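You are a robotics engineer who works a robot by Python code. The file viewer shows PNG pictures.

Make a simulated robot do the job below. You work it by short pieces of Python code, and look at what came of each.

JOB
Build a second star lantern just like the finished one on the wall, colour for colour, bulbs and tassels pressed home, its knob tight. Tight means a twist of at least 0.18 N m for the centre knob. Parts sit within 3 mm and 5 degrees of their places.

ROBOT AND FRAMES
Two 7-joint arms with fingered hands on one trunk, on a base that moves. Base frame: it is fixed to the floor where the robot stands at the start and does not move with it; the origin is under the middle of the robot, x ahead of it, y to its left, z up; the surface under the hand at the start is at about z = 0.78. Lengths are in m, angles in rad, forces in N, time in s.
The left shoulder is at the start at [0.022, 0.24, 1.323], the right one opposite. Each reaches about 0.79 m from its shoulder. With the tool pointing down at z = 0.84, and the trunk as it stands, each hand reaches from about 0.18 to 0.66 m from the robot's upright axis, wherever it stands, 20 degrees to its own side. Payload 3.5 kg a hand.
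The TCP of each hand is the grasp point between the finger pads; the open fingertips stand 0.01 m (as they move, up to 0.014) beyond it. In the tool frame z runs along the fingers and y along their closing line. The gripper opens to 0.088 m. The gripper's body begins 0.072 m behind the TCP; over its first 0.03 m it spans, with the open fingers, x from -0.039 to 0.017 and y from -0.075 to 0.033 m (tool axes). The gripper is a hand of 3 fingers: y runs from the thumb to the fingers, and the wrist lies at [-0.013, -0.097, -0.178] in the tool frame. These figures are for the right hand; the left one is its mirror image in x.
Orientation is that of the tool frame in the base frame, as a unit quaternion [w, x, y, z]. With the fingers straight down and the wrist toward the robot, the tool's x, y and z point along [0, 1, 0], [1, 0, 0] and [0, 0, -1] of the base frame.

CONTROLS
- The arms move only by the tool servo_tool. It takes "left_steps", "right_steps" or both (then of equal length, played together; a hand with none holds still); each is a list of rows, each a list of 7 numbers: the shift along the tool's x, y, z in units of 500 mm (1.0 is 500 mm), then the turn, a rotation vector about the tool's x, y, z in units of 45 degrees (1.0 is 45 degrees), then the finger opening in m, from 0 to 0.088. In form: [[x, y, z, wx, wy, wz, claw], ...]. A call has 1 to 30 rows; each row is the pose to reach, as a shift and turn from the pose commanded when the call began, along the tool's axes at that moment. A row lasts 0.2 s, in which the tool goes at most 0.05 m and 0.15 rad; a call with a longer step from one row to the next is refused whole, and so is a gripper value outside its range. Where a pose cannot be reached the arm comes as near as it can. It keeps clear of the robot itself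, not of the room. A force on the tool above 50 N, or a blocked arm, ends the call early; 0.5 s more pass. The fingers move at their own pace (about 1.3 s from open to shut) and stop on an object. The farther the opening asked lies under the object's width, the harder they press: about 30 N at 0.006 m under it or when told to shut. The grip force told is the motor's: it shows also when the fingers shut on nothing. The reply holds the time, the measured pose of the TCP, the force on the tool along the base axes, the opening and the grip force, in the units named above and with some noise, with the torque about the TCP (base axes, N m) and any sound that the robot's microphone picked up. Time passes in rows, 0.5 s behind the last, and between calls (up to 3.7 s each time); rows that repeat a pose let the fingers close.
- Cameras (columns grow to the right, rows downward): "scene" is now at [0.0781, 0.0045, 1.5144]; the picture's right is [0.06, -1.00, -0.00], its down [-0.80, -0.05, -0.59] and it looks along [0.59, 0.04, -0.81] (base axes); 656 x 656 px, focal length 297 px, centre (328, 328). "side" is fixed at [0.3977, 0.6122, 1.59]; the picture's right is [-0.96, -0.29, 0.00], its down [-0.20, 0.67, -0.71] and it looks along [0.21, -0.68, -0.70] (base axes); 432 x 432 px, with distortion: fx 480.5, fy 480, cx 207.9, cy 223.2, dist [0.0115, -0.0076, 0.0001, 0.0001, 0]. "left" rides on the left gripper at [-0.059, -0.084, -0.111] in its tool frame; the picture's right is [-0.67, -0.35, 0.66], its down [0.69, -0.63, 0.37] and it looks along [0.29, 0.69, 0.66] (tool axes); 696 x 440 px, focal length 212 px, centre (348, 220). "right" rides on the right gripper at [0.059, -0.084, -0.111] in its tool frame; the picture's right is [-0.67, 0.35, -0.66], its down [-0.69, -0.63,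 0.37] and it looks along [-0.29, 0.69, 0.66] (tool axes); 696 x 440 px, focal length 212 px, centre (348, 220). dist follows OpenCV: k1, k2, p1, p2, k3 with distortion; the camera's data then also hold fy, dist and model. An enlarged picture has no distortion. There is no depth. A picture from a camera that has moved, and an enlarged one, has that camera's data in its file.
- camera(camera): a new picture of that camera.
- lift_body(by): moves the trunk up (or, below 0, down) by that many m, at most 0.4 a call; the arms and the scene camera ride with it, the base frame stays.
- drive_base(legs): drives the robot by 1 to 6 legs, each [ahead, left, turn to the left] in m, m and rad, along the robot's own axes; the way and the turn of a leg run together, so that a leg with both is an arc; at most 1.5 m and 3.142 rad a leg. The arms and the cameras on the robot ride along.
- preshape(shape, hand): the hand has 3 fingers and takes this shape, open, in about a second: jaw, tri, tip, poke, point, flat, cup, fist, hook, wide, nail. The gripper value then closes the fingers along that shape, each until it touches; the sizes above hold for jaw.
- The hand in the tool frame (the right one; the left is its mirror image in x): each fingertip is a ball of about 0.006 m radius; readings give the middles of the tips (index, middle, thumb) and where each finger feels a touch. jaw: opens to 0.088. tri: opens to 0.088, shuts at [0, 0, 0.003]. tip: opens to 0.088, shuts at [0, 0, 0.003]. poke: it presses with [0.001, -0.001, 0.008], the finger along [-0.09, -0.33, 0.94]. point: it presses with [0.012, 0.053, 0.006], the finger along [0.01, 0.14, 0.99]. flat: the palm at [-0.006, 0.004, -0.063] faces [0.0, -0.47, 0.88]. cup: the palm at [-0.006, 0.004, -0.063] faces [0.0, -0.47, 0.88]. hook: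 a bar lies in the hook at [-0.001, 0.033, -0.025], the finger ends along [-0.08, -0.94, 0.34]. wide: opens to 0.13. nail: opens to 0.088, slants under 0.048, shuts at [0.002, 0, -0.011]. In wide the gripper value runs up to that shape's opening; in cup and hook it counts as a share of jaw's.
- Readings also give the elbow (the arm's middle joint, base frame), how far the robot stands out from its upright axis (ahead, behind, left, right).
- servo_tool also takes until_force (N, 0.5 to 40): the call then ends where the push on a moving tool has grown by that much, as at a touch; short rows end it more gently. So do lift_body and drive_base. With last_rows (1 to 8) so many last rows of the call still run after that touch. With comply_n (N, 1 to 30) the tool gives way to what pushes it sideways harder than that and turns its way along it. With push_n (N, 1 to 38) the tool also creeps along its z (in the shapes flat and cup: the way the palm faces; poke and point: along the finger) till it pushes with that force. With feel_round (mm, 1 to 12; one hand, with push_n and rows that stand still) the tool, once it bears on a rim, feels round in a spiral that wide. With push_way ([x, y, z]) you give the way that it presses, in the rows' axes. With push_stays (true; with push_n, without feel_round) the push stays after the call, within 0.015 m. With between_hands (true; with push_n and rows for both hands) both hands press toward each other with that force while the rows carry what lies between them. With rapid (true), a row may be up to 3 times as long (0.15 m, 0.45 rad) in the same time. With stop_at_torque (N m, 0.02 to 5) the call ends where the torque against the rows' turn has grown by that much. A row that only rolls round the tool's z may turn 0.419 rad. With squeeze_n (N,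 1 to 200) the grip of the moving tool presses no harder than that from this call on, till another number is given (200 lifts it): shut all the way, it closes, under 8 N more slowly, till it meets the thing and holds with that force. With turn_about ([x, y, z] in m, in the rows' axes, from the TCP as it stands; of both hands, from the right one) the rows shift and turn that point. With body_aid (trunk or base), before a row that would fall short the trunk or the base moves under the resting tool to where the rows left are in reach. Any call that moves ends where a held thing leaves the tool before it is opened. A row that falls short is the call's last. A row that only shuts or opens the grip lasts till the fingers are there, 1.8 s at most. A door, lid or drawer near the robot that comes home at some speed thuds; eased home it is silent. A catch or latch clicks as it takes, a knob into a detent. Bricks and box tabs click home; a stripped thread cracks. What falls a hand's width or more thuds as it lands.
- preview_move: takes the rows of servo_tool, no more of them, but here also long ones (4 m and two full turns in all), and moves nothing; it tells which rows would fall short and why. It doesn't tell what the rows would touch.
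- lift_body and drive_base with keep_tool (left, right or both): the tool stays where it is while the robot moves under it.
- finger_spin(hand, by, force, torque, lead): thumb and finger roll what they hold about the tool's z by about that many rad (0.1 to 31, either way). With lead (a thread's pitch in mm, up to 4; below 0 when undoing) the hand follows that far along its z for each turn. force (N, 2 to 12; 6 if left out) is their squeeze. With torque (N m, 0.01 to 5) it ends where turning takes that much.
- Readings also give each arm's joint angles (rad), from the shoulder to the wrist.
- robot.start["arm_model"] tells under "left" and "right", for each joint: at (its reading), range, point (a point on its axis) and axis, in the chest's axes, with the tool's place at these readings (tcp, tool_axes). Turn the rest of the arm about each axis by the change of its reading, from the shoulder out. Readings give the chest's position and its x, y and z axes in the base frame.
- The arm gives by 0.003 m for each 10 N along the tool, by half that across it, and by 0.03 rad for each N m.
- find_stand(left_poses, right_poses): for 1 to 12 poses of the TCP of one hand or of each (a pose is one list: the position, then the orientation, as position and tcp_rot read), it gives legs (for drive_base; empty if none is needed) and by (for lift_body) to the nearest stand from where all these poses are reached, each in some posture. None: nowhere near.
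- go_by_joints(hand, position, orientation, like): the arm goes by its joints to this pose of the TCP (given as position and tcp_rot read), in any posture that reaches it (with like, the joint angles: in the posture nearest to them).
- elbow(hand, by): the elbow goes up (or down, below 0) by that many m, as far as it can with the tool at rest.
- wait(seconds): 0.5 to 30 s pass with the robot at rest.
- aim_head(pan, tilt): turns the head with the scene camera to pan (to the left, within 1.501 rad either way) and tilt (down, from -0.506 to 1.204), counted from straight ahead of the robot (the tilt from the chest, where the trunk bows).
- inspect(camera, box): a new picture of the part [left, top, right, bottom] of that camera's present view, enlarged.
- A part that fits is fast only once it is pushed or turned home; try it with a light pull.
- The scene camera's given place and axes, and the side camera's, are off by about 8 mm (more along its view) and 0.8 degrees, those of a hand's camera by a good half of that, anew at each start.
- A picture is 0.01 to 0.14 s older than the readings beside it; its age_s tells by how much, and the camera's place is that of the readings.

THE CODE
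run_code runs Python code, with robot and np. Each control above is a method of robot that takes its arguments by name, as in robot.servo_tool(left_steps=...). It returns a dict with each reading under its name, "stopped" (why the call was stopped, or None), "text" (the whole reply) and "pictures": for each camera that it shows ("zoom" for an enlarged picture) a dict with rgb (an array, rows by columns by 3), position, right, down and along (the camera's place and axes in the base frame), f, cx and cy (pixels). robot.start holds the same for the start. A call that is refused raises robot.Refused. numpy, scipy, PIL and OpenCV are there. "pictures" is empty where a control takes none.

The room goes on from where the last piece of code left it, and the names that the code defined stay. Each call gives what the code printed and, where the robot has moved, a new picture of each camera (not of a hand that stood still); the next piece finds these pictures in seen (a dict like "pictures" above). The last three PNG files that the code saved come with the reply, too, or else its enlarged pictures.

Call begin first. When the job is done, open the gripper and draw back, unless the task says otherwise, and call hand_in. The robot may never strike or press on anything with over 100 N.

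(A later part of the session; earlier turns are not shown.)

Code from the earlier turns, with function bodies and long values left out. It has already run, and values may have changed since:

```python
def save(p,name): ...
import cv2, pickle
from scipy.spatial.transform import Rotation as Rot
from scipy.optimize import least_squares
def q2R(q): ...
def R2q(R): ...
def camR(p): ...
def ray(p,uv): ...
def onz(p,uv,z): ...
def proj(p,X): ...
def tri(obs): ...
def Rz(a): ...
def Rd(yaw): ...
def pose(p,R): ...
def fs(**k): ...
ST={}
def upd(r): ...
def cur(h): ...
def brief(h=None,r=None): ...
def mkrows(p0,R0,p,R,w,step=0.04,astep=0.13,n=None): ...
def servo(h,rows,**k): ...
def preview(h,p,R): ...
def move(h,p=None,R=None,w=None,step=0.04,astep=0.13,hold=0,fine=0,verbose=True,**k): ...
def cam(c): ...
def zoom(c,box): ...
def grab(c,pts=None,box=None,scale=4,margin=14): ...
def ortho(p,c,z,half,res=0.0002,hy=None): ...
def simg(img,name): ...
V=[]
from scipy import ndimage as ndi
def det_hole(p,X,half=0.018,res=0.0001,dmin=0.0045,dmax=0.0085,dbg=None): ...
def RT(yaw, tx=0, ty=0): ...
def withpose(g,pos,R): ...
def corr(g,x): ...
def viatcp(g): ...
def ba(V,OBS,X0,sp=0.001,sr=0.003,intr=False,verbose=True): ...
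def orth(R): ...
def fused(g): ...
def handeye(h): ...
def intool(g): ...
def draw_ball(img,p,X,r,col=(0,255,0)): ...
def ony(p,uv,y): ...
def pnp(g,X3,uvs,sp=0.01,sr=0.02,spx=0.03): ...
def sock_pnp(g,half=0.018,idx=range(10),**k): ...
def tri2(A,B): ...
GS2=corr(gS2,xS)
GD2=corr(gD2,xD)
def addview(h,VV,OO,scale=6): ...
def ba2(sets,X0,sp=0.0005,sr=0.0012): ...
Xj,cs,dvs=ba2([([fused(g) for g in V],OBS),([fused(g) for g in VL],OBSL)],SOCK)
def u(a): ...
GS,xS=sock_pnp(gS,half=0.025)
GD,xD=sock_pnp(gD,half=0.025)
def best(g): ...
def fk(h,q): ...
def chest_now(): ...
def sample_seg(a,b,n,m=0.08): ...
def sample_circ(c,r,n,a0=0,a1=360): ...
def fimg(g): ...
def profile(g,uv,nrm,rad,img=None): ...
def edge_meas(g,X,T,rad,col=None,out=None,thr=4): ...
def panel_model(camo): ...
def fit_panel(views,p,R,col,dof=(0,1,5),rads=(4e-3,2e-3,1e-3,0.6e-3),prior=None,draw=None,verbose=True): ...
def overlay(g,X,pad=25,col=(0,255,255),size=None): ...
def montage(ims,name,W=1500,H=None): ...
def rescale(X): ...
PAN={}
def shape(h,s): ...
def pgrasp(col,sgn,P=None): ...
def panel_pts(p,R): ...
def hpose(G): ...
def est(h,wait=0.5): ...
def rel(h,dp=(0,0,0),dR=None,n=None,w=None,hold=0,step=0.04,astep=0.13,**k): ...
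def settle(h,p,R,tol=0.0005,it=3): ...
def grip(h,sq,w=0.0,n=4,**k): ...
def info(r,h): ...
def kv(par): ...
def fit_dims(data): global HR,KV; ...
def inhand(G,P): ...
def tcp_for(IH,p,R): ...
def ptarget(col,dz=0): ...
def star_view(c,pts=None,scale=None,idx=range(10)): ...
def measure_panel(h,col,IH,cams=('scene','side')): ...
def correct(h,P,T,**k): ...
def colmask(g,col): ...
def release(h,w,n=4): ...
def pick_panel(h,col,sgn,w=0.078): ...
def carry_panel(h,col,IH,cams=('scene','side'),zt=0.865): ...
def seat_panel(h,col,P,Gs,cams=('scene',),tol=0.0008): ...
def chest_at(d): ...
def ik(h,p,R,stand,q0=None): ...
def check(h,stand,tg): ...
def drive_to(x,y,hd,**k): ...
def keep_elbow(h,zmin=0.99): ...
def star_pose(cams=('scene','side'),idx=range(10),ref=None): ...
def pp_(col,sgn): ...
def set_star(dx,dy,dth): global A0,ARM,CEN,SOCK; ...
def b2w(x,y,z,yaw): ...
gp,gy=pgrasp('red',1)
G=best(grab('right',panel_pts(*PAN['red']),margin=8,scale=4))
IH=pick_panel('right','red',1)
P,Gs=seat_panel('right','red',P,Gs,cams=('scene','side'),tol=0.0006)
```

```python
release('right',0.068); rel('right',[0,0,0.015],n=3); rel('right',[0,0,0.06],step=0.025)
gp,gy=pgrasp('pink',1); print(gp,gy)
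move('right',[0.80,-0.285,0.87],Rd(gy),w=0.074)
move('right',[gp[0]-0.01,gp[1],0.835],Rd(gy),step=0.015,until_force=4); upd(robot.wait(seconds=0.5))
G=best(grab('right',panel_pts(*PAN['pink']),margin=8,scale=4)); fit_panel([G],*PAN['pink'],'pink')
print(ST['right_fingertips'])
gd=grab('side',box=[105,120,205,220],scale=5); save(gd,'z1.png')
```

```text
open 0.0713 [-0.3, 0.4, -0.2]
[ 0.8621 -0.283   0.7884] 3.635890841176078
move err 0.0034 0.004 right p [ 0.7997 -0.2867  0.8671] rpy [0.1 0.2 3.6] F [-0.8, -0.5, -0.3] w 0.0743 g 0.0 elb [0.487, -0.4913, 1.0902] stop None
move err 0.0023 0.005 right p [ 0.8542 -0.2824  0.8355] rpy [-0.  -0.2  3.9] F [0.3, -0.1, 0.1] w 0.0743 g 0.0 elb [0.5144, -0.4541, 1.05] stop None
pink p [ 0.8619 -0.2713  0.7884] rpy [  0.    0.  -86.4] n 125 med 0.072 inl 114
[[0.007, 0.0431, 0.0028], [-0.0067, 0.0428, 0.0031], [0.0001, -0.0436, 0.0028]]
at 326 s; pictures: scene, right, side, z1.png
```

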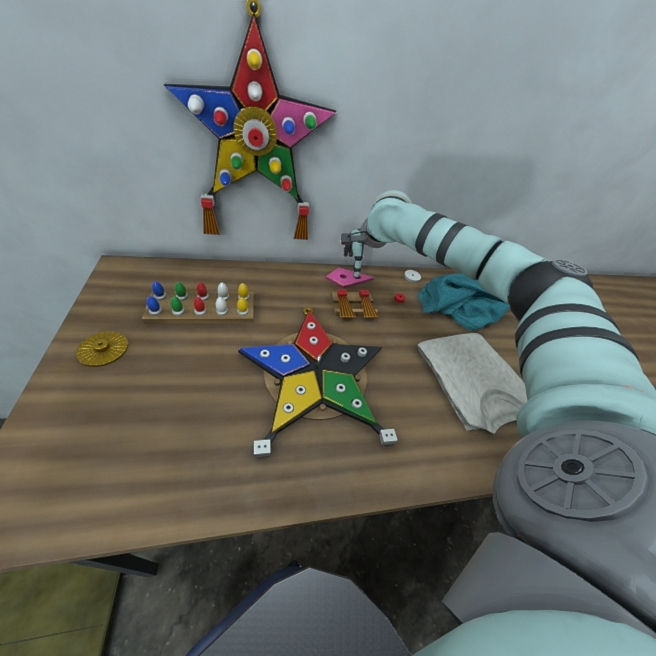

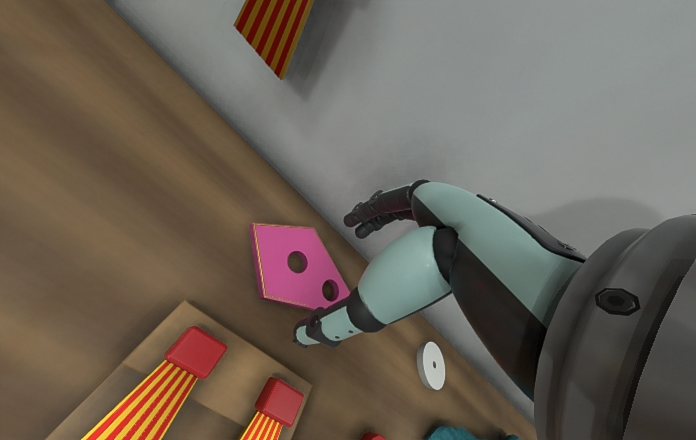

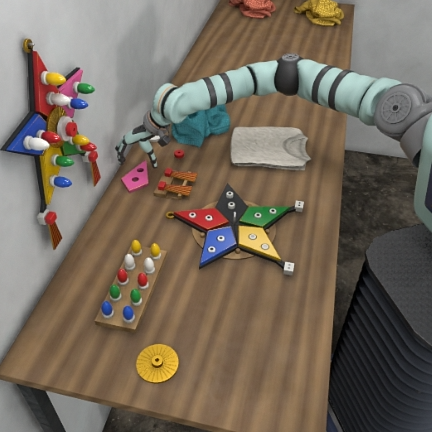

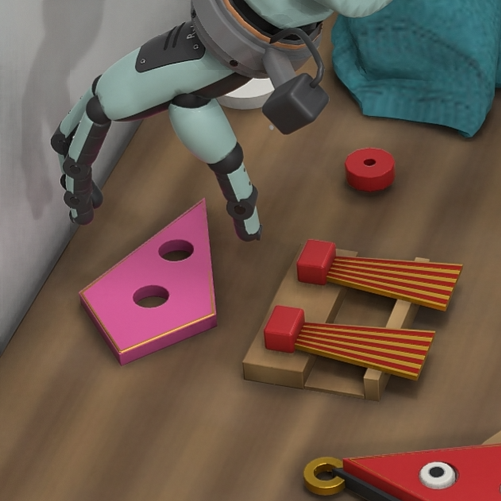

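```python
move('right',[gp[0]-0.001,gp[1],0.815],Rd(gy),step=0.005,until_force=3)
IH=pick_panel('right','pink',1,w=0.074)
```

```text
move err 0.0021 0.005 right p [ 0.8593 -0.2823  0.8159] rpy [-0.1 -0.1  3.4] F [0.7, 0.1, -0.3] w 0.0743 g 0.1 elb [0.5197, -0.4451, 1.0346] stop None
move err 0.0013 0.005 right p [ 0.8626 -0.2833  0.8089] rpy [-0.1 -0.1  3.4] F [0.3, 0.4, -0.6] w 0.0743 g 0.1 elb [0.5172, -0.443, 1.0302] stop None
settle right [ 1.9 -0.1 -0.1] 0.0074
touch [ 0.8623 -0.2835  0.7895] True
grip 0.0589 5.6 [[0.0076, 0.0345, 0.0037], [-0.0065, 0.0277, 0.0035], [0.0004, -0.0381, 0.0029]] [0.2, -0.4, -0.3] ['right_touch: [[0.0086, 0.0298, 0.0043], [-0.0058, 0.0242, 0.0038], [0.0015, -0.0328, 0.0031]]', 'stops so far: 1']
right p [ 0.8624 -0.2839  0.8092] rpy [-0.2  0.1  3.6] F [-0.6, -0.4, -0.9] w 0.0564 g 5.9 elb [0.5149, -0.441, 1.0287] stop None
['right_mean force: [-0.27, -0.22, -0.39]', 'right_touch: [[0.009, 0.0283, 0.0041], [-0.0065, 0.0236, 0.0029], [0.0009, -0.0339, 0.0035]]']
pink p [ 0.8579 -0.2689  0.8075] rpy [ -0.01  -1.5  -86.55] n 91 med 0.039 inl 89
pink p [ 0.8583 -0.269   0.8075] rpy [ -0.01  -1.5  -86.27] n 114 med 0.146 inl 77
[ 0.0152 -0.0041  0.0019] [-179.8806    1.3104 -179.9354]
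at 339 s; pictures: scene, right, side, z1.png
```

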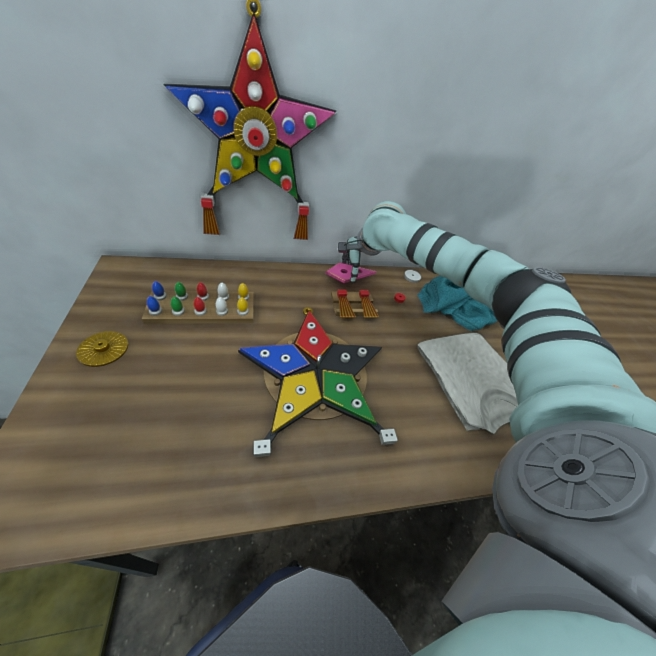

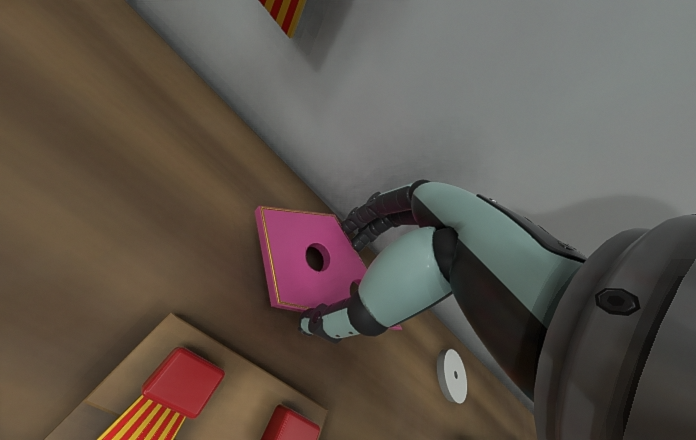

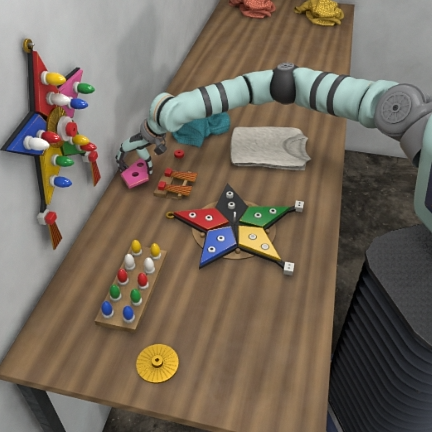

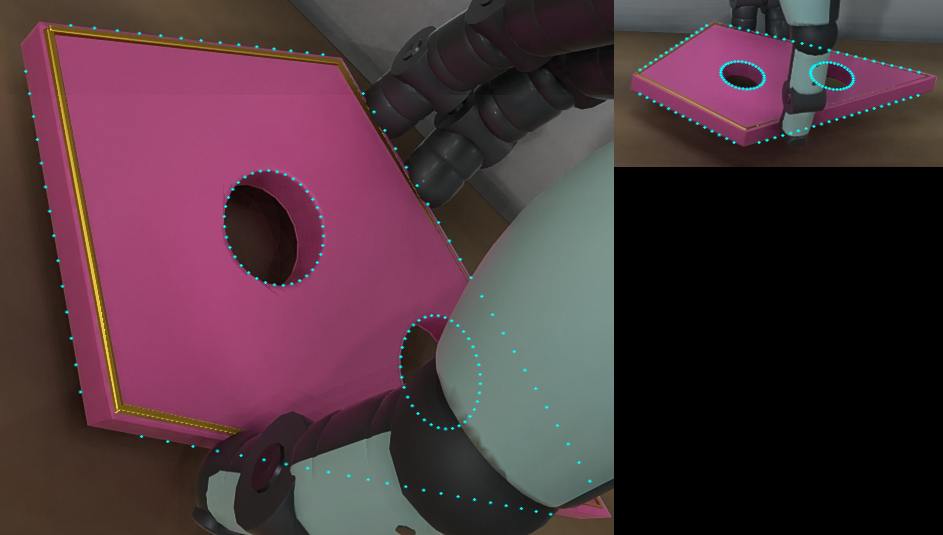

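```python
rel('right',[-0.012,0,0.055],step=0.015)
tp,tR=tcp_for(IH,*ptarget('pink',0.016)); preview('right',tp,tR)
move('right',[tp[0],tp[1],0.865],tR,step=0.025,astep=0.08); keep_elbow('right'); print(ST['right_joint angles'])
P,Gs=carry_panel('right','pink',IH,zt=0.855)
```

```text
every row is in reach
right fingertips at the last pose, as now bent (base frame): [[0.631, -0.23, 0.812], [0.631, -0.245, 0.813], [0.567, -0.262, 0.813]]
move err 0.0046 0.011 right p [ 0.5998 -0.2456  0.8643] rpy [ 1.9  0.1 21.1] F [0.1, -0.9, -0.1] w 0.0558 g 5.8 elb [0.4223, -0.5126, 1.2152] stop None
[0.456, 2.1, -0.675, 2.402, 0.993, -0.759, 1.749]
move err 0.0004 0.008 right p [ 0.6018 -0.2499  0.8553] rpy [ 0.9  0.2 20.9] F [-0.8, -0.4, -1.0] w 0.0558 g 6.6 elb [0.4241, -0.5127, 1.2069] stop None
move err 0.0046 0.007 right p [ 0.6047 -0.2532  0.818 ] rpy [ 1.3  0.2 21.6] F [0.1, 0.9, 0.3] w 0.0558 g 6.2 elb [0.44, -0.5213, 1.174] stop None
settle right [1.9 1.4 0.9] 0.0058
right 5 sockets [-0.1 -0.5  0.8 -1.4  0.1 -0.1] px 0.007
scene 8 sockets [-0.3 -0.3  0.3  0.  -0.6 -0.2] px 0.004
side 8 sockets [-0.1 -0.1  0.2  0.  -0.3 -0.3] px 0.019
pink p [ 0.5934 -0.235   0.8156] rpy [ -0.43   0.04 -68.07] n 307 med 0.097 inl 238
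err inner [ 1.23  2.08 15.56] outer [ 1.76  2.29 15.53] rot [-0.43  0.04  0.8 ]
at 348 s; pictures: scene, right, side, z1.png
```

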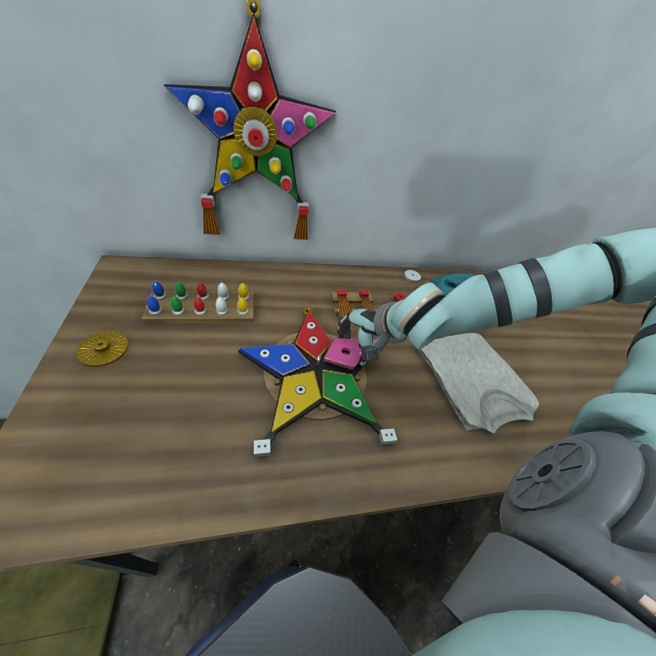

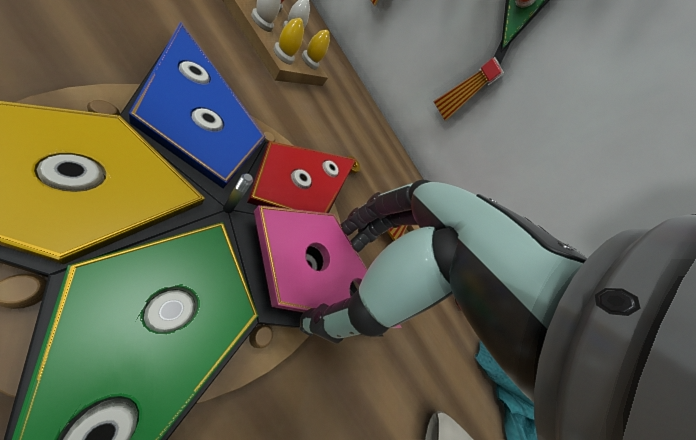

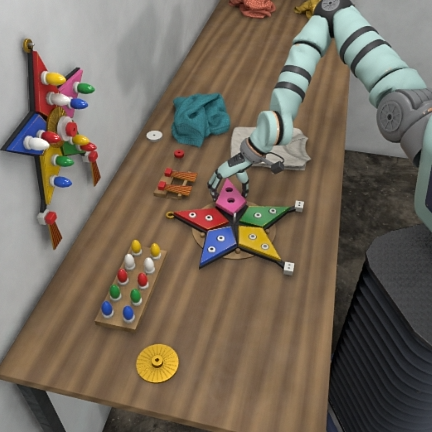

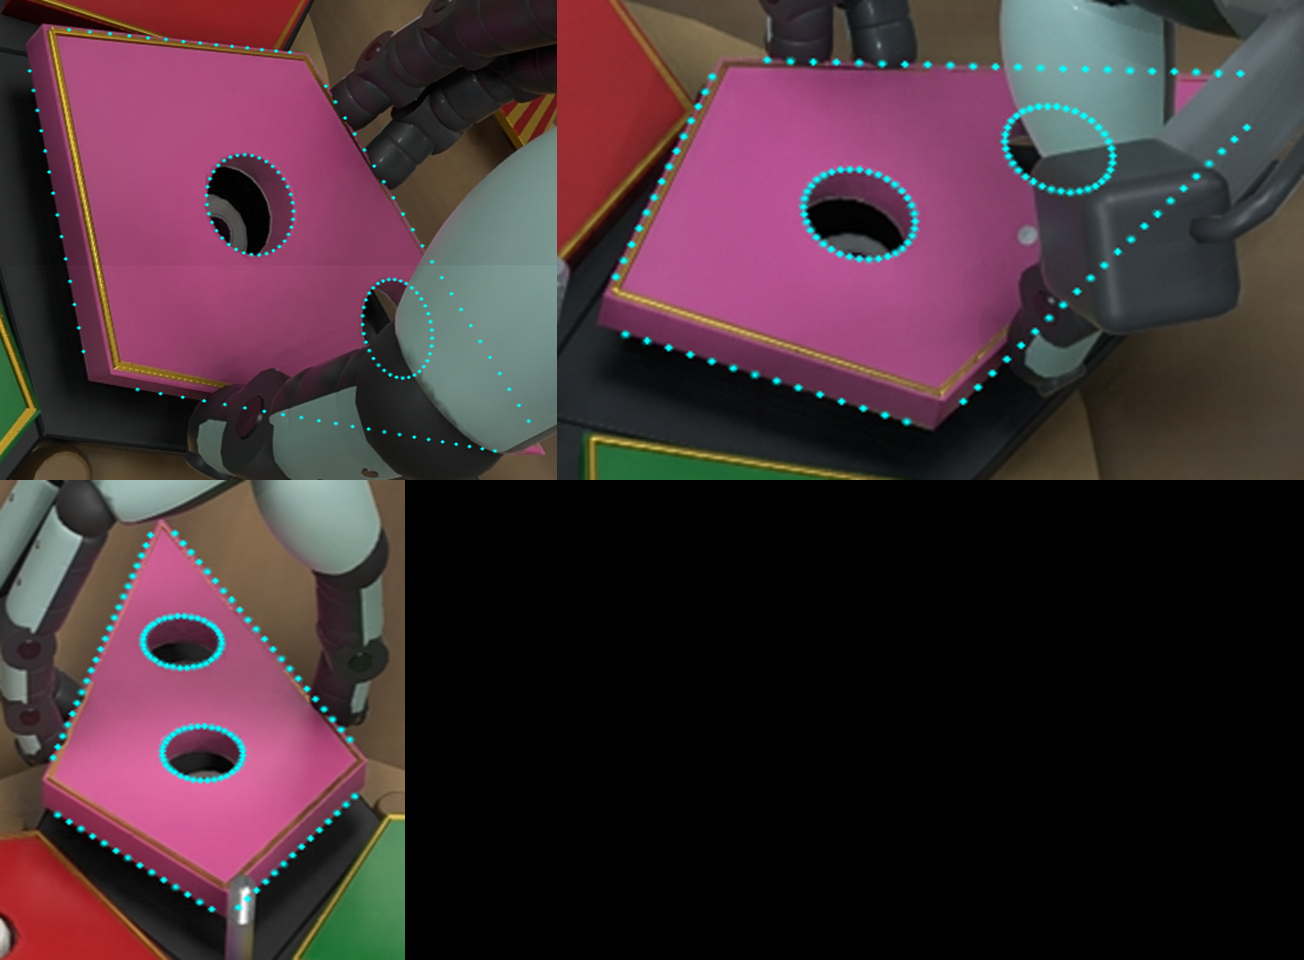

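```python
P,Gs=seat_panel('right','pink',P,Gs,cams=('scene','side'),tol=0.0006)
```

```text
right 5 sockets [-0.2 -0.6  0.6 -0.6  0.  -1.2] px 0.004
scene 8 sockets [-0.3 -0.3  0.3  0.  -0.6 -0.2] px 0.004
side 8 sockets [-0.1 -0.1  0.2  0.  -0.3 -0.3] px 0.019
pink p [ 0.5933 -0.2364  0.8125] rpy [  0.55  -0.34 -69.02] n 307 med 0.106 inl 243
err inner [ 1.09  0.77 12.54] outer [ 1.    0.74 12.78] rot [ 0.55 -0.34 -0.15]
right 5 sockets [ 0.1 -1.   0.9  0.2  0.3 -0.9] px 0.025
scene 8 sockets [-0.3 -0.3  0.4  0.1 -0.6 -0.2] px 0.004
side 8 sockets [-0.1 -0.1  0.2  0.  -0.3 -0.3] px 0.019
pink p [ 0.593  -0.2374  0.8122] rpy [  0.12  -0.11 -69.32] n 314 med 0.116 inl 245
err inner [ 0.87 -0.24 12.22] outer [ 0.57 -0.36 12.3 ] rot [ 0.12 -0.11 -0.45]
right 5 sockets [ 0.5 -0.3 -0.1  0.  -0.5 -1.3] px 0.008
scene 8 sockets [-0.3 -0.3  0.3 -0.  -0.6 -0.2] px 0.004
side 8 sockets [-0.1 -0.1  0.2  0.  -0.3 -0.3] px 0.019
pink p [ 0.5918 -0.2377  0.8126] rpy [  0.15  -0.22 -68.85] n 316 med 0.121 inl 246
err inner [-0.38 -0.52 12.61] outer [-0.37 -0.52 12.76] rot [ 0.15 -0.22  0.02]
right 5 sockets [ 0.4 -0.6  0.   0.7 -0.2 -1.8] px 0.007
scene 8 sockets [-0.4 -0.2  0.4  0.1 -0.6 -0.2] px 0.005
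side 8 sockets [-0.1 -0.1  0.2  0.  -0.3 -0.3] px 0.019
pink p [ 0.5925 -0.2371  0.8122] rpy [  0.51  -0.28 -69.02] n 313 med 0.114 inl 246
err inner [ 0.28  0.02 12.21] outer [ 0.18 -0.02 12.41] rot [ 0.51 -0.28 -0.15]
right p [ 0.6006 -0.2492  0.8023] rpy [ 1.2 -0.4 20.7] F [-1.0, -0.2, 0.6] w 0.0568 g 5.7 elb [0.4445, -0.5214, 1.1498] stop stopped in row 15 (right hand): the force on the tool changed by as much as was asked; the commanded pose now lies on the row's line, as far along as the tool got
['right_touch: [[0.0098, 0.0284, 0.004], [-0.0056, 0.0239, 0.0049], [0.0007, -0.0342, 0.0034]]']
right 6 sockets [ 0.3 -0.6  0.3  0.8 -0.2 -1.1] px 0.009
scene 9 sockets [-0.4 -0.2  0.5  0.2 -0.4 -0.3] px 0.005
side 10 sockets [-0.1 -0.1  0.2 -0.  -0.3 -0.3] px 0.018
pink p [ 0.5922 -0.236   0.8001] rpy [  0.48  -0.16 -68.86] n 313 med 0.212 inl 172
err inner [0.01 1.16 0.09] outer [0.02 1.17 0.2 ] rot [ 0.48 -0.16  0.01]
at 357 s; pictures: scene, right, side, z1.png
```

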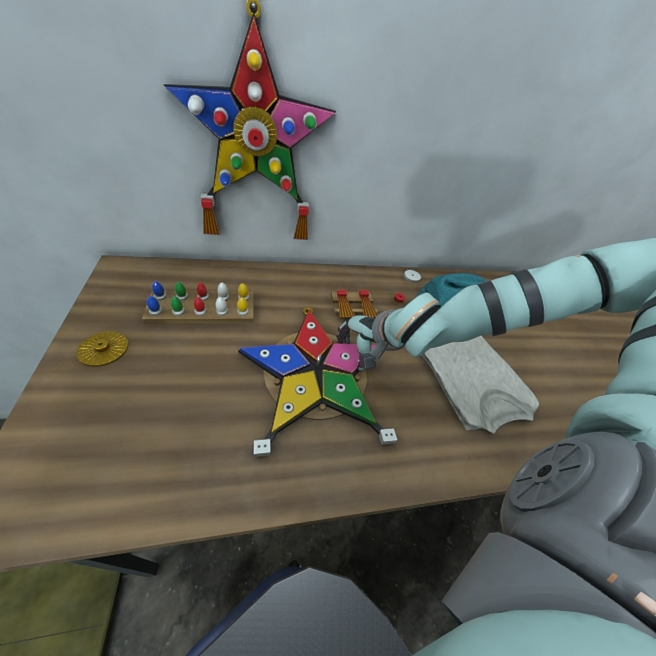

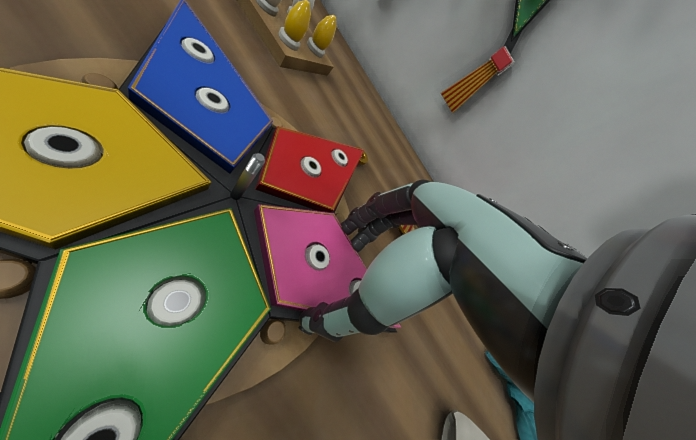

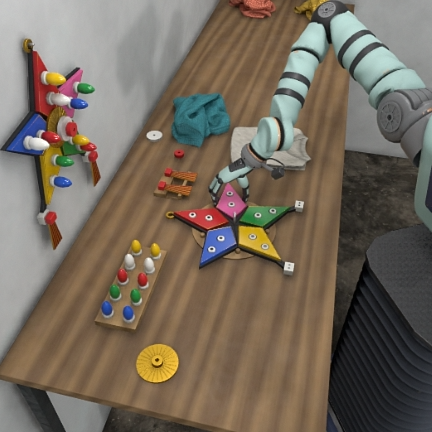

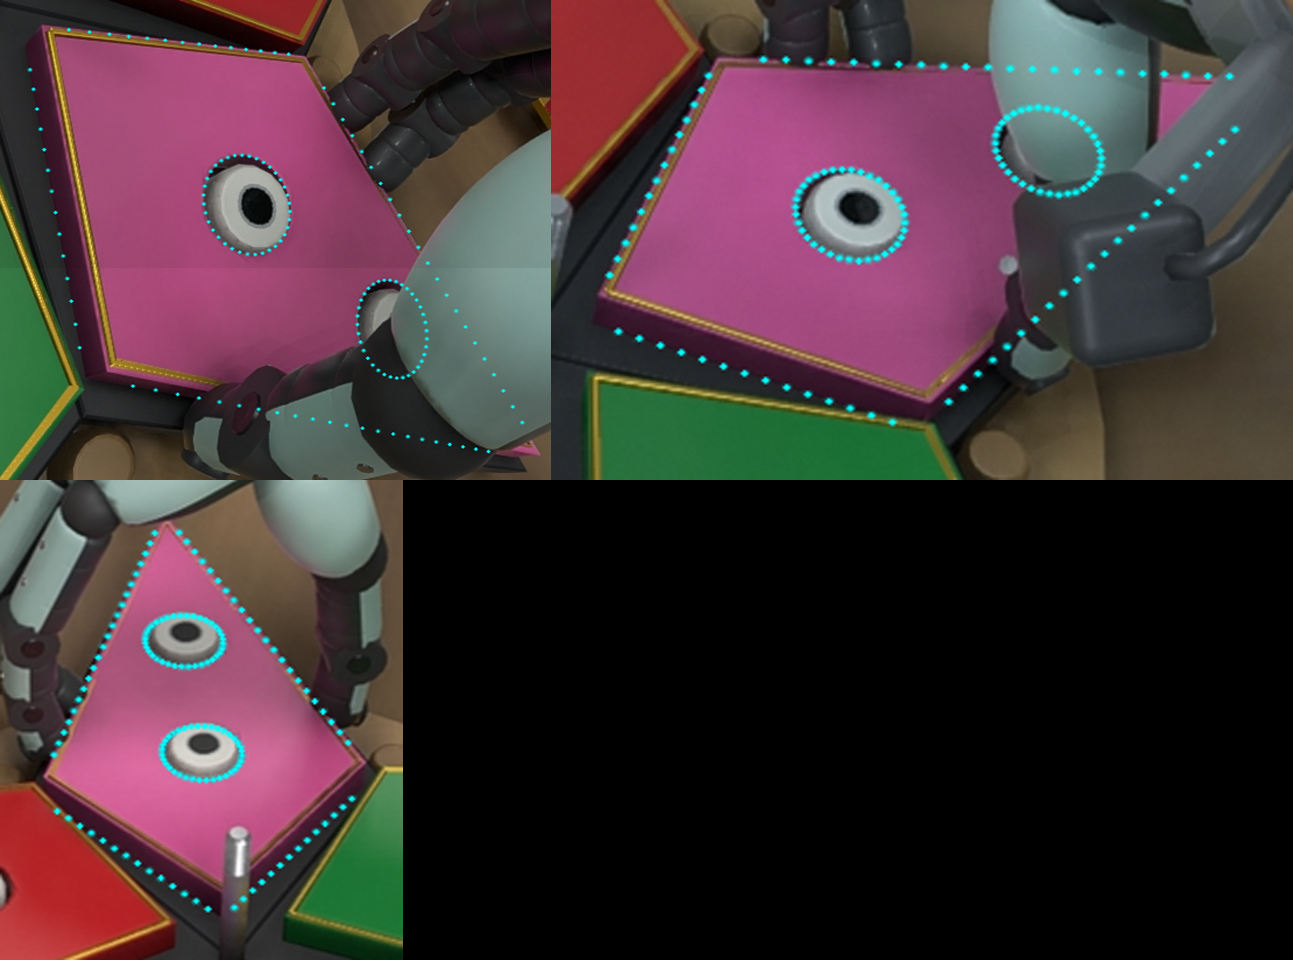

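```python
release('right',0.066); rel('right',[0,0,0.015],n=3); rel('right',[0,0,0.06],step=0.025)
KNOB=rescale([0.7897,-0.4095,0.7939]); KNOB[2]=0.794
WASH=rescale([0.8905,-0.4767,0.788]); WASH[2]=0.788
ROS=rescale([0.6148,0.2076,0.794]); ROS[2]=0.794
print(KNOB,WASH,ROS)
move('right',[0.78,-0.43,0.87],Rd(10),w=0.06)
shape('left','tri')
move('left',[0.60,0.22,0.87],Rd(5),w=0.05); upd(robot.wait(seconds=0.5))
def boxpts(c,r,z0,z1): return np.array([[c[0]+a*r,c[1]+b*r,z] for a in(-1,1) for b in(-1,1) for z in(z0,z1)])
GK=best(grab('right',boxpts(KNOB,0.015,0.78,0.794),margin=3,scale=6)); GWa=best(grab('right',boxpts(WASH,0.024,0.78,0.788),margin=3,scale=6))
GR=best(grab('left',boxpts(ROS,0.04,0.78,0.794),margin=3,scale=6))
montage([GK['rgb'],GWa['rgb'],GR['rgb']],'z1.png')
star_pose()
```

```text
open 0.0665 [0.5, 0.1, -0.4]
[ 0.7882 -0.408   0.794 ] [ 0.8884 -0.4748  0.788 ] [0.6142 0.2057 0.794 ]
move err 0.0039 0.006 right p [ 0.782  -0.4292  0.8668] rpy [-0.3 -0.2 10. ] F [-0.5, -0.8, 0.0] w 0.0634 g 0.1 elb [0.4362, -0.5154, 1.1801] stop None
move err 0.0024 0.005 left p [0.6016 0.2192 0.8716] rpy [-0.2  0.1  4.9] F [0.1, 0.0, 0.4] w 0.0499 g 0.1 elb [0.2263, 0.2987, 1.026] stop None
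scene 10 shift mm [-0.52 -0.5 ] turn deg -0.025 scale 1.0004
side 8 shift mm [-0.51  0.02] turn deg -0.036 scale 1.0007
at 368 s; pictures: scene, right, left, side, z1.png
```

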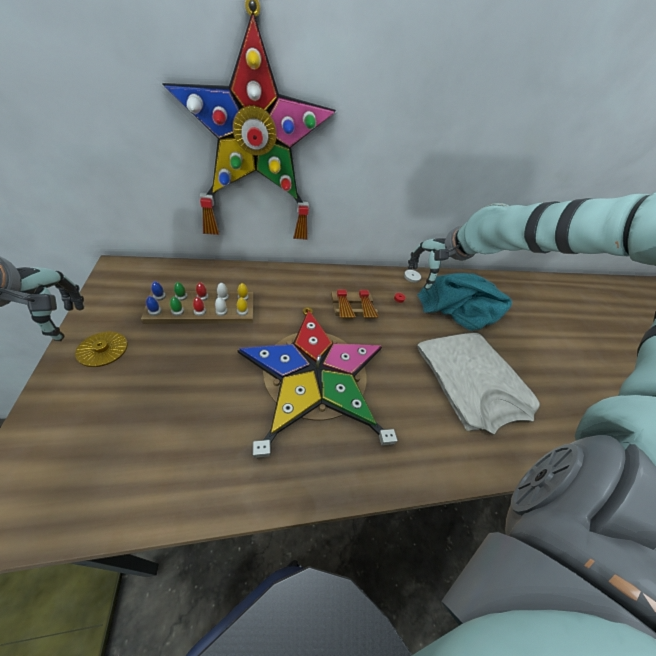

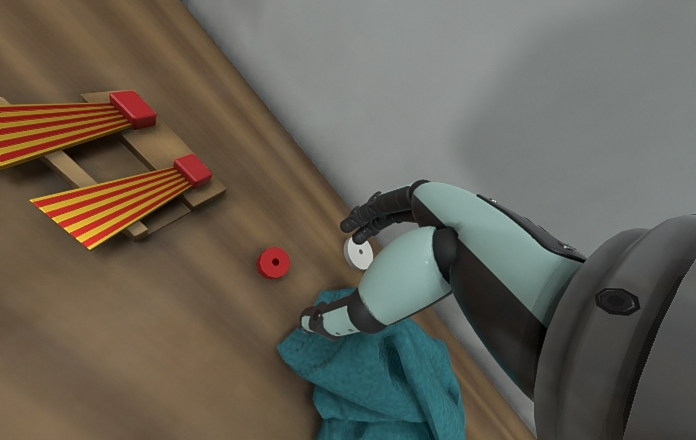

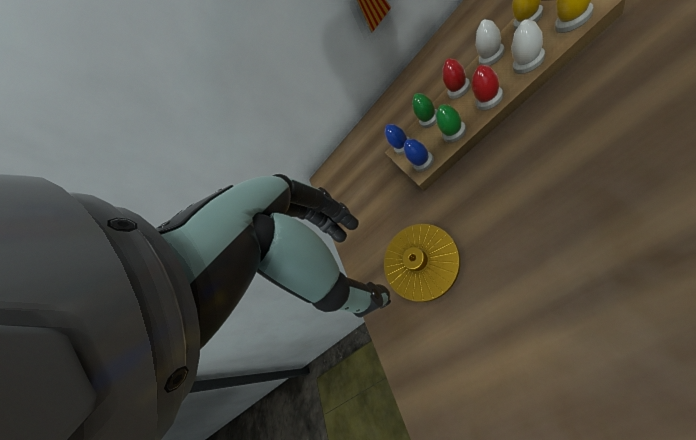

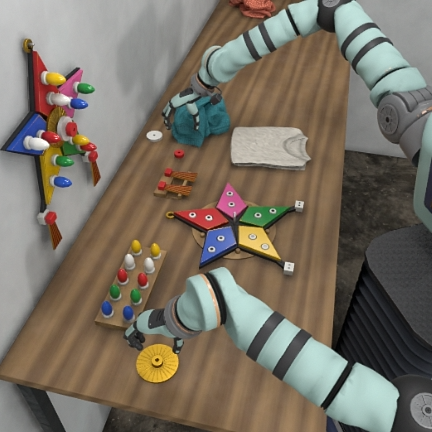

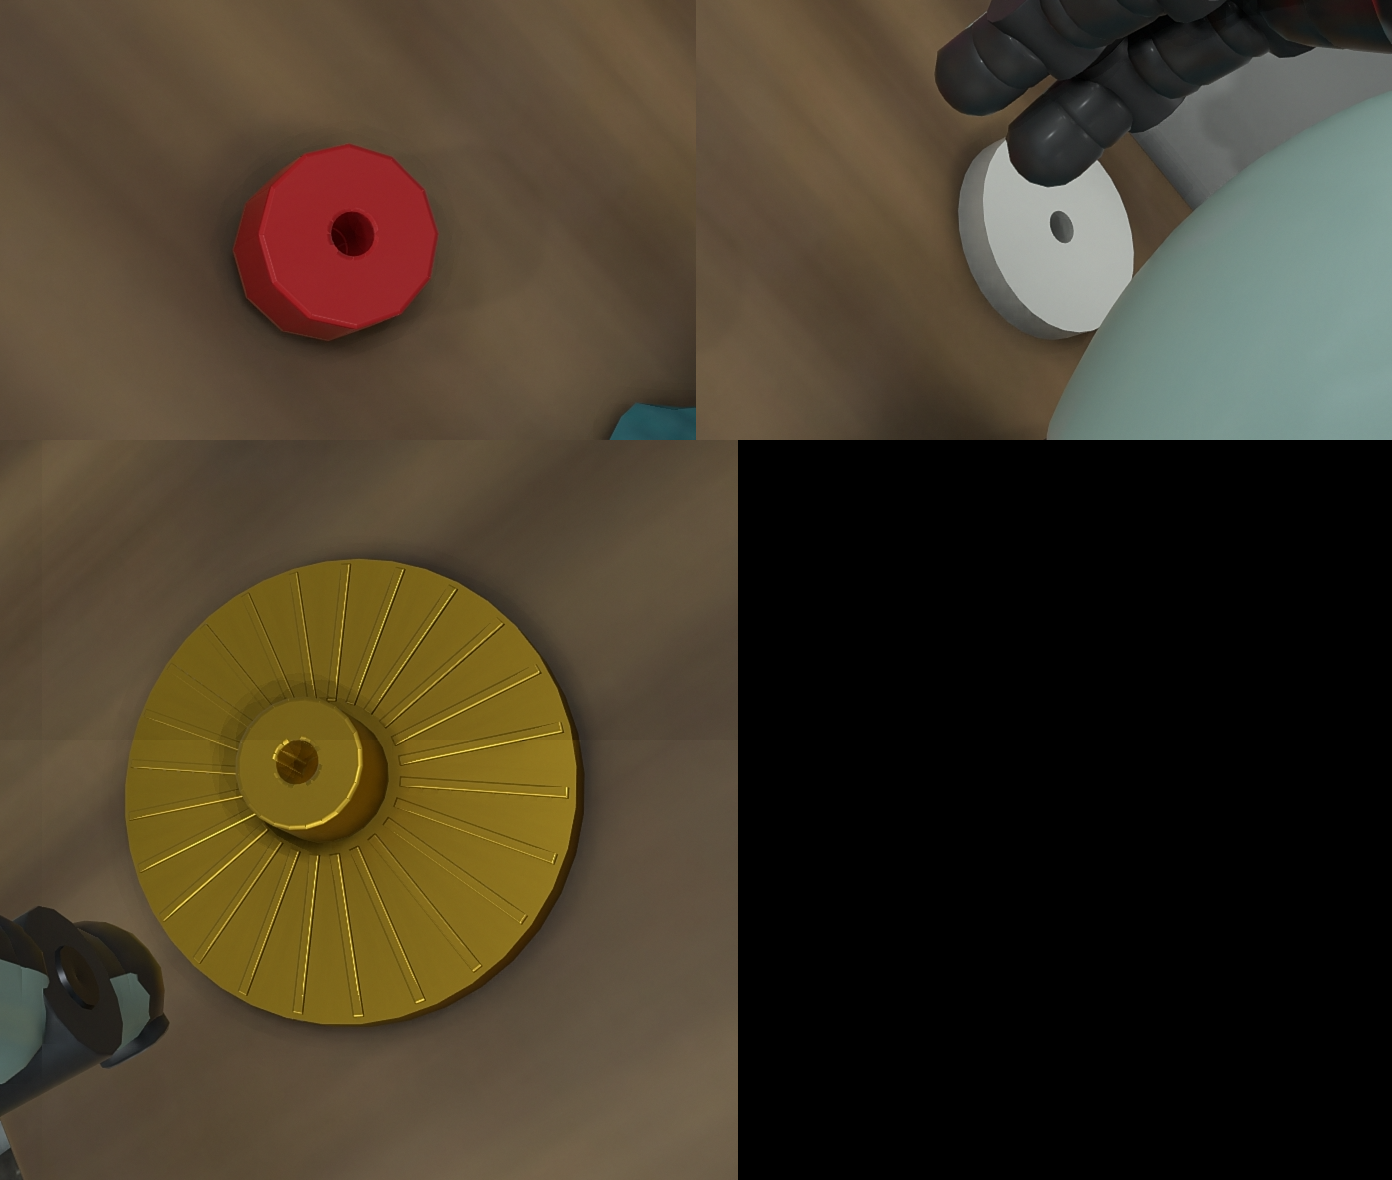

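```python
set_star(-0.0005,0.0,-0.03)
def rev_pts(model,camo,n=48):
    """model rows: (r,z,mode) ; mode all|near|far ; ('s',r,z0,z1) = side silhouettes of a cylinder"""
    X=[];T=[];I=[]; ac=np.degrees(np.arctan2(camo[1],camo[0])); dc=np.hypot(camo[0],camo[1])
    for k,m in enumerate(model):
        if m[0]=='s':
            _,r,z0,z1=m; h=np.degrees(np.arccos(min(1,r/dc)))
            for sg in(-1,1):
                q=r*u(ac+sg*h); x,t=sample_seg(q+[0,0,z0],q+[0,0,z1],10); X+=[x];T+=[t];I+=[np.full(len(x),k)]
            continue
        r,z,mode=m; h=np.degrees(np.arccos(min(1,r/max(dc,1e-6)))); nn=n if r>0.006 else n//2
        if mode=='all': x,t=sample_circ([0,0,z],r,nn)
        elif mode=='near': x,t=sample_circ([0,0,z],r,nn//2,ac-0.9*h,ac+0.9*h)
        else: x,t=sample_circ([0,0,z],r,nn//2,ac+h+5,ac+355-h)
        X+=[x];T+=[t];I+=[np.full(len(x),k)]
    return np.vstack(X),np.vstack(T),np.concatenate(I)
def fit_rev(views,p,R,model,dof=(0,1),free=(),rads=(2.5e-3,1.5e-3,0.8e-3,0.5e-3),draw=None,verbose=True,prior=None,thr=4):
    p=np.array(p,float); dof=list(dof); model=[list(m) for m in model]; p00=p.copy(); R00=R.copy()
    for rad in rads:
        M=[]
        for g in views:
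            co=R.T@(g['position']-p); X,T,I=rev_pts(model,co); sc=g['f']/((p-g['position'])@np.array(g['along']))
            uv,n,ok=edge_meas(g,X@R.T+p,T@R.T,max(2.5,round(rad*sc)),thr=thr); M.append((g,co,uv,n,ok,sc))
        def mod(x):
            mm=[list(m) for m in model]
            for (i,j),v in zip(free,x[len(dof):]): mm[i][j]+=v
            return mm
        def res(x):
            d=np.zeros(6); d[dof]=x[:len(dof)]; RR=Rot.from_rotvec(d[3:]).as_matrix()@R; mm=mod(x)
            out=[(((proj(g,rev_pts(mm,co)[0]@RR.T+p+d[:3])-uv)*n).sum(1)/sc)[ok]*1000 for g,co,uv,n,ok,sc in M]
            if prior is not None: out.append(0.1*np.r_[p+d[:3]-p00,Rot.from_matrix(RR@R00.T).as_rotvec()]/np.array(prior))
            return np.concatenate(out)
        s=least_squares(res,np.zeros(len(dof)+len(free)),loss='cauchy',f_scale=max(0.1,rad*150),x_scale=1e-3)
        d=np.zeros(6); d[dof]=s.x[:len(dof)]; p=p+d[:3]; R=Rot.from_rotvec(d[3:]).as_matrix()@R; model=mod(s.x)
    if verbose: print('p',p,'axis',R[:,2].round(3),'n',len(s.fun),'med',np.median(np.abs(s.fun)).round(3),'inl',int((np.abs(s.fun)<0.25).sum()),[[round(v*1000,2) if not isinstance(v,str) else v for v in m] for m in model] if free else '')
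    if draw is not None:
        for g in views: draw.append(overlay(g,rev_pts(model,R.T@(g['position']-p))[0]@R.T+p))
    return p,R,model
I3=np.eye(3); D=[]
MROS=[(0.011,0,'all'),(0.0037,0,'all'),(0.039,-0.010,'far'),(0.039,-0.014,'near')]
ROS,_,MROS2=fit_rev([GS,GD],ROS,I3,MROS,dof=(0,1,2),free=[(0,0),(1,0),(2,0),(2,1)],draw=D)
_=fit_rev([GR],ROS,I3,MROS2,free=[(0,0),(1,0),(2,0),(3,0)],draw=D)
MW=[(0.023,0,'all'),(0.0035,0,'all'),(0.023,-0.008,'near')]
WASH,_,MW2=fit_rev([GS,GD],WASH,I3,MW,dof=(0,1,2),free=[(0,0),(1,0)],draw=D)
_=fit_rev([GWa],WASH,I3,MW2,free=[(0,0),(1,0)],draw=D)
MK=[(0.0138,0,'all'),(0.0035,0,'all'),(0.0138,-0.014,'near')]
KNOB,_,MK2=fit_rev([GS,GD],KNOB,I3,MK,dof=(0,1,2),free=[(0,0),(1,0)],draw=D)
_=fit_rev([GK],KNOB,I3,MK2,free=[(0,0),(1,0),(2,0)],draw=D)
montage(D,'z1.png',H=300)
# post, from the early calibration views
Vs=[corr(fused(V[i]),cs[0]+dvs[0][i]) for i in (0,1,2,5,8)]; D=[]
MP=[(0.0025,0,'all'),('s',0.003,-0.03,-0.003)]
_=fit_rev(Vs,[0.5701,-0.1794,0.832],I3,MP,dof=(0,1,2),free=[(0,0),(1,1)],rads=(1e-3,0.6e-3,0.4e-3),draw=D); montage(D,'z2.png',H=400)
```

```text
p [0.6151 0.2059 0.7936] axis [0. 0. 1.] n 215 med 0.124 inl 165 [[np.float64(11.09), 0, 'all'], [np.float64(3.53), 0, 'all'], [np.float64(38.98), np.float64(-10.02), 'far'], [39.0, -14.0, 'near']]
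p [0.6162 0.2055 0.7936] axis [0. 0. 1.] n 109 med 0.039 inl 103 [[np.float64(10.96), 0, 'all'], [np.float64(3.66), 0, 'all'], [np.float64(39.02), np.float64(-10.02), 'far'], [np.float64(37.83), -14.0, 'near']]
p [ 0.8882 -0.4752  0.7882] axis [0. 0. 1.] n 191 med 0.044 inl 188 [[np.float64(23.04), 0, 'all'], [np.float64(3.48), 0, 'all'], [23.0, -8.0, 'near']]
p [ 0.8882 -0.4751  0.7882] axis [0. 0. 1.] n 80 med 0.021 inl 80 [[np.float64(22.99), 0, 'all'], [np.float64(3.62), 0, 'all'], [23.0, -8.0, 'near']]
p [ 0.7878 -0.4082  0.7941] axis [0. 0. 1.] n 189 med 0.157 inl 125 [[np.float64(13.63), 0, 'all'], [np.float64(3.18), 0, 'all'], [13.8, -14.0, 'near']]
p [ 0.7877 -0.4081  0.7941] axis [0. 0. 1.] n 85 med 0.071 inl 81 [[np.float64(13.69), 0, 'all'], [np.float64(3.34), 0, 'all'], [np.float64(12.43), -14.0, 'near']]
p [ 0.57   -0.1794  0.8313] axis [0. 0. 1.] n 192 med 0.037 inl 177 [[np.float64(2.01), 0, 'all'], ['s', np.float64(2.95), -30.0, -3.0]]
at 368 s; pictures: z1.png, z2.png
```

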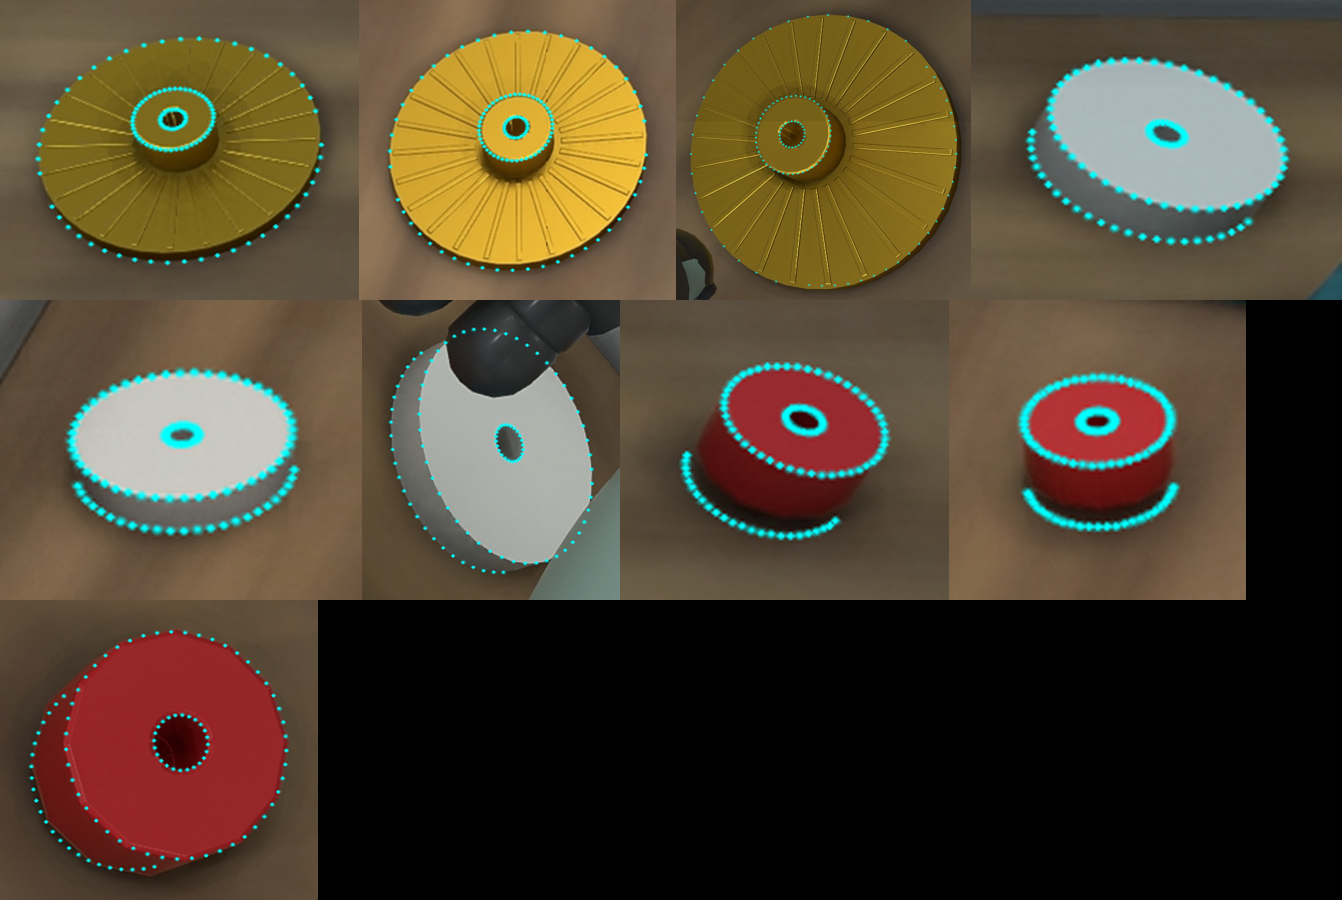

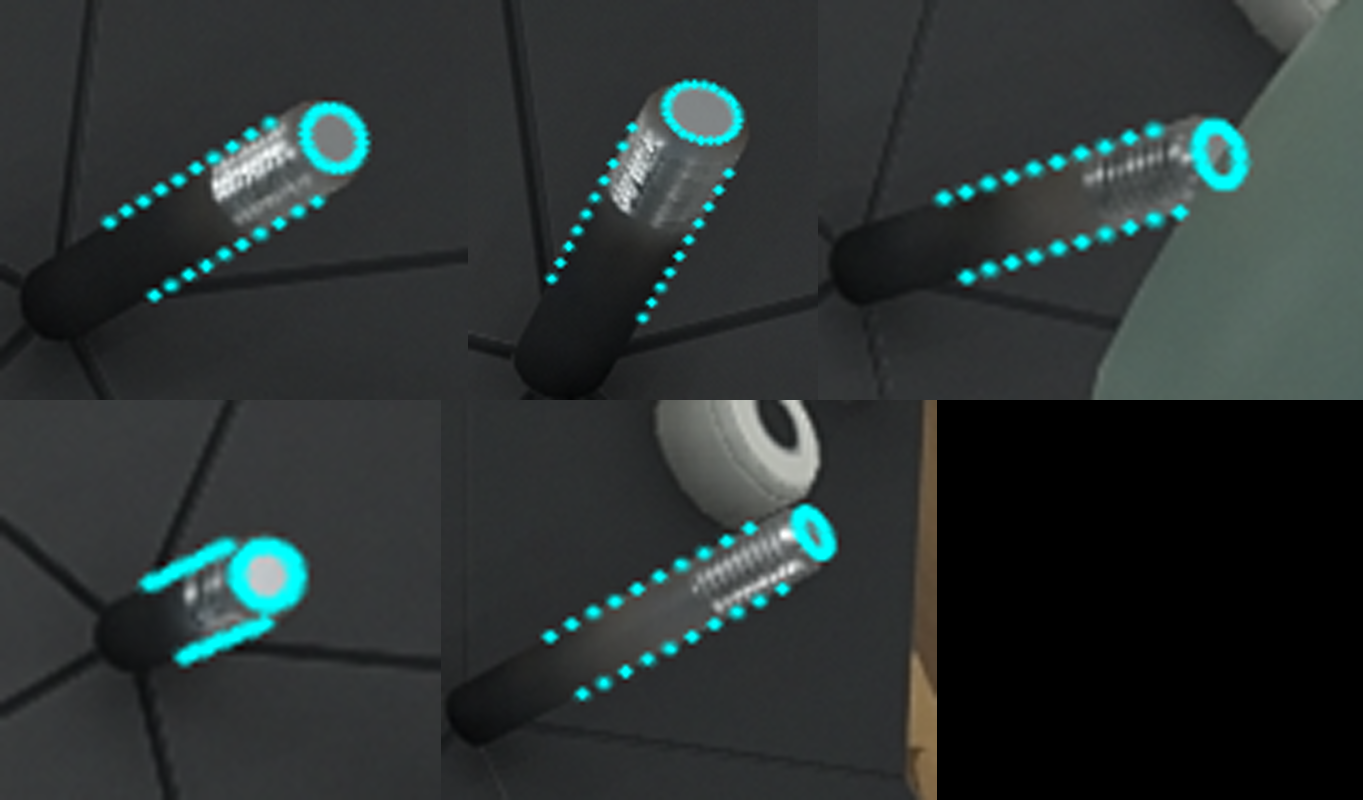

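```python
def rib_phase(g,c,e1,e2,r0=0.027,r1=0.036):
    th=np.radians(np.arange(0,360,0.25)); rr=np.linspace(r0,r1,12)
    X=c+rr[:,None,None]*(np.cos(th)[None,:,None]*e1+np.sin(th)[None,:,None]*e2)
    uv=proj(g,X.reshape(-1,3)).reshape(12,-1,2).astype(np.float32)-0.5
    im=cv2.remap(np.asarray(g['rgb']).astype(np.float32).mean(2),uv[...,0],uv[...,1],cv2.INTER_LINEAR); s=im.mean(0)
    e=np.abs(s-ndi.median_filter(s,41,mode='wrap')); e=np.minimum(e,np.percentile(e,95))
    F=np.fft.rfft(e); k=10+np.argmax(np.abs(F[10:40])); return int(k),round(float((-np.degrees(np.angle(F[24]))/24)%15),2),im
nw=-u(3.3); cm=np.array([0.862,-0.051,1.0829])-nw*0.032
gm=corr(grab('scene',np.array([cm+[0,a,b] for a in(-.05,.05) for b in(-.05,.05)]),scale=6,margin=3),xS); D=[]
Rw=np.c_[[0,0,1.],np.cross(nw,[0,0,1.]),nw]
cmf,_,_=fit_rev([gm,GS2,GD2],cm,Rw,[(0.039,0,'far'),(0.023,0.018,'all'),(0.0137,0.032,'all'),(0.0033,0.032,'all')],dof=(0,1,2),draw=D); montage(D,'z1.png',H=450)
print('model',rib_phase(gm,cmf,Rw[:,0],Rw[:,1])[:2],rib_phase(GS2,cmf,Rw[:,0],Rw[:,1])[:2])
print('loose',rib_phase(GR,np.array([0.6162,0.2055,0.784]),u(0),u(90))[:2],rib_phase(GD,np.array([*ROS[:2],0.784]),u(0),u(90))[:2])
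```

```text
p [ 0.8948 -0.0498  1.0816] axis [-0.998 -0.058  0.   ] n 315 med 0.18 inl 200 
model (23, 14.77) (24, 14.91)
loose (24, 6.73) (24, 6.6)
at 368 s; pictures: z1.png
```

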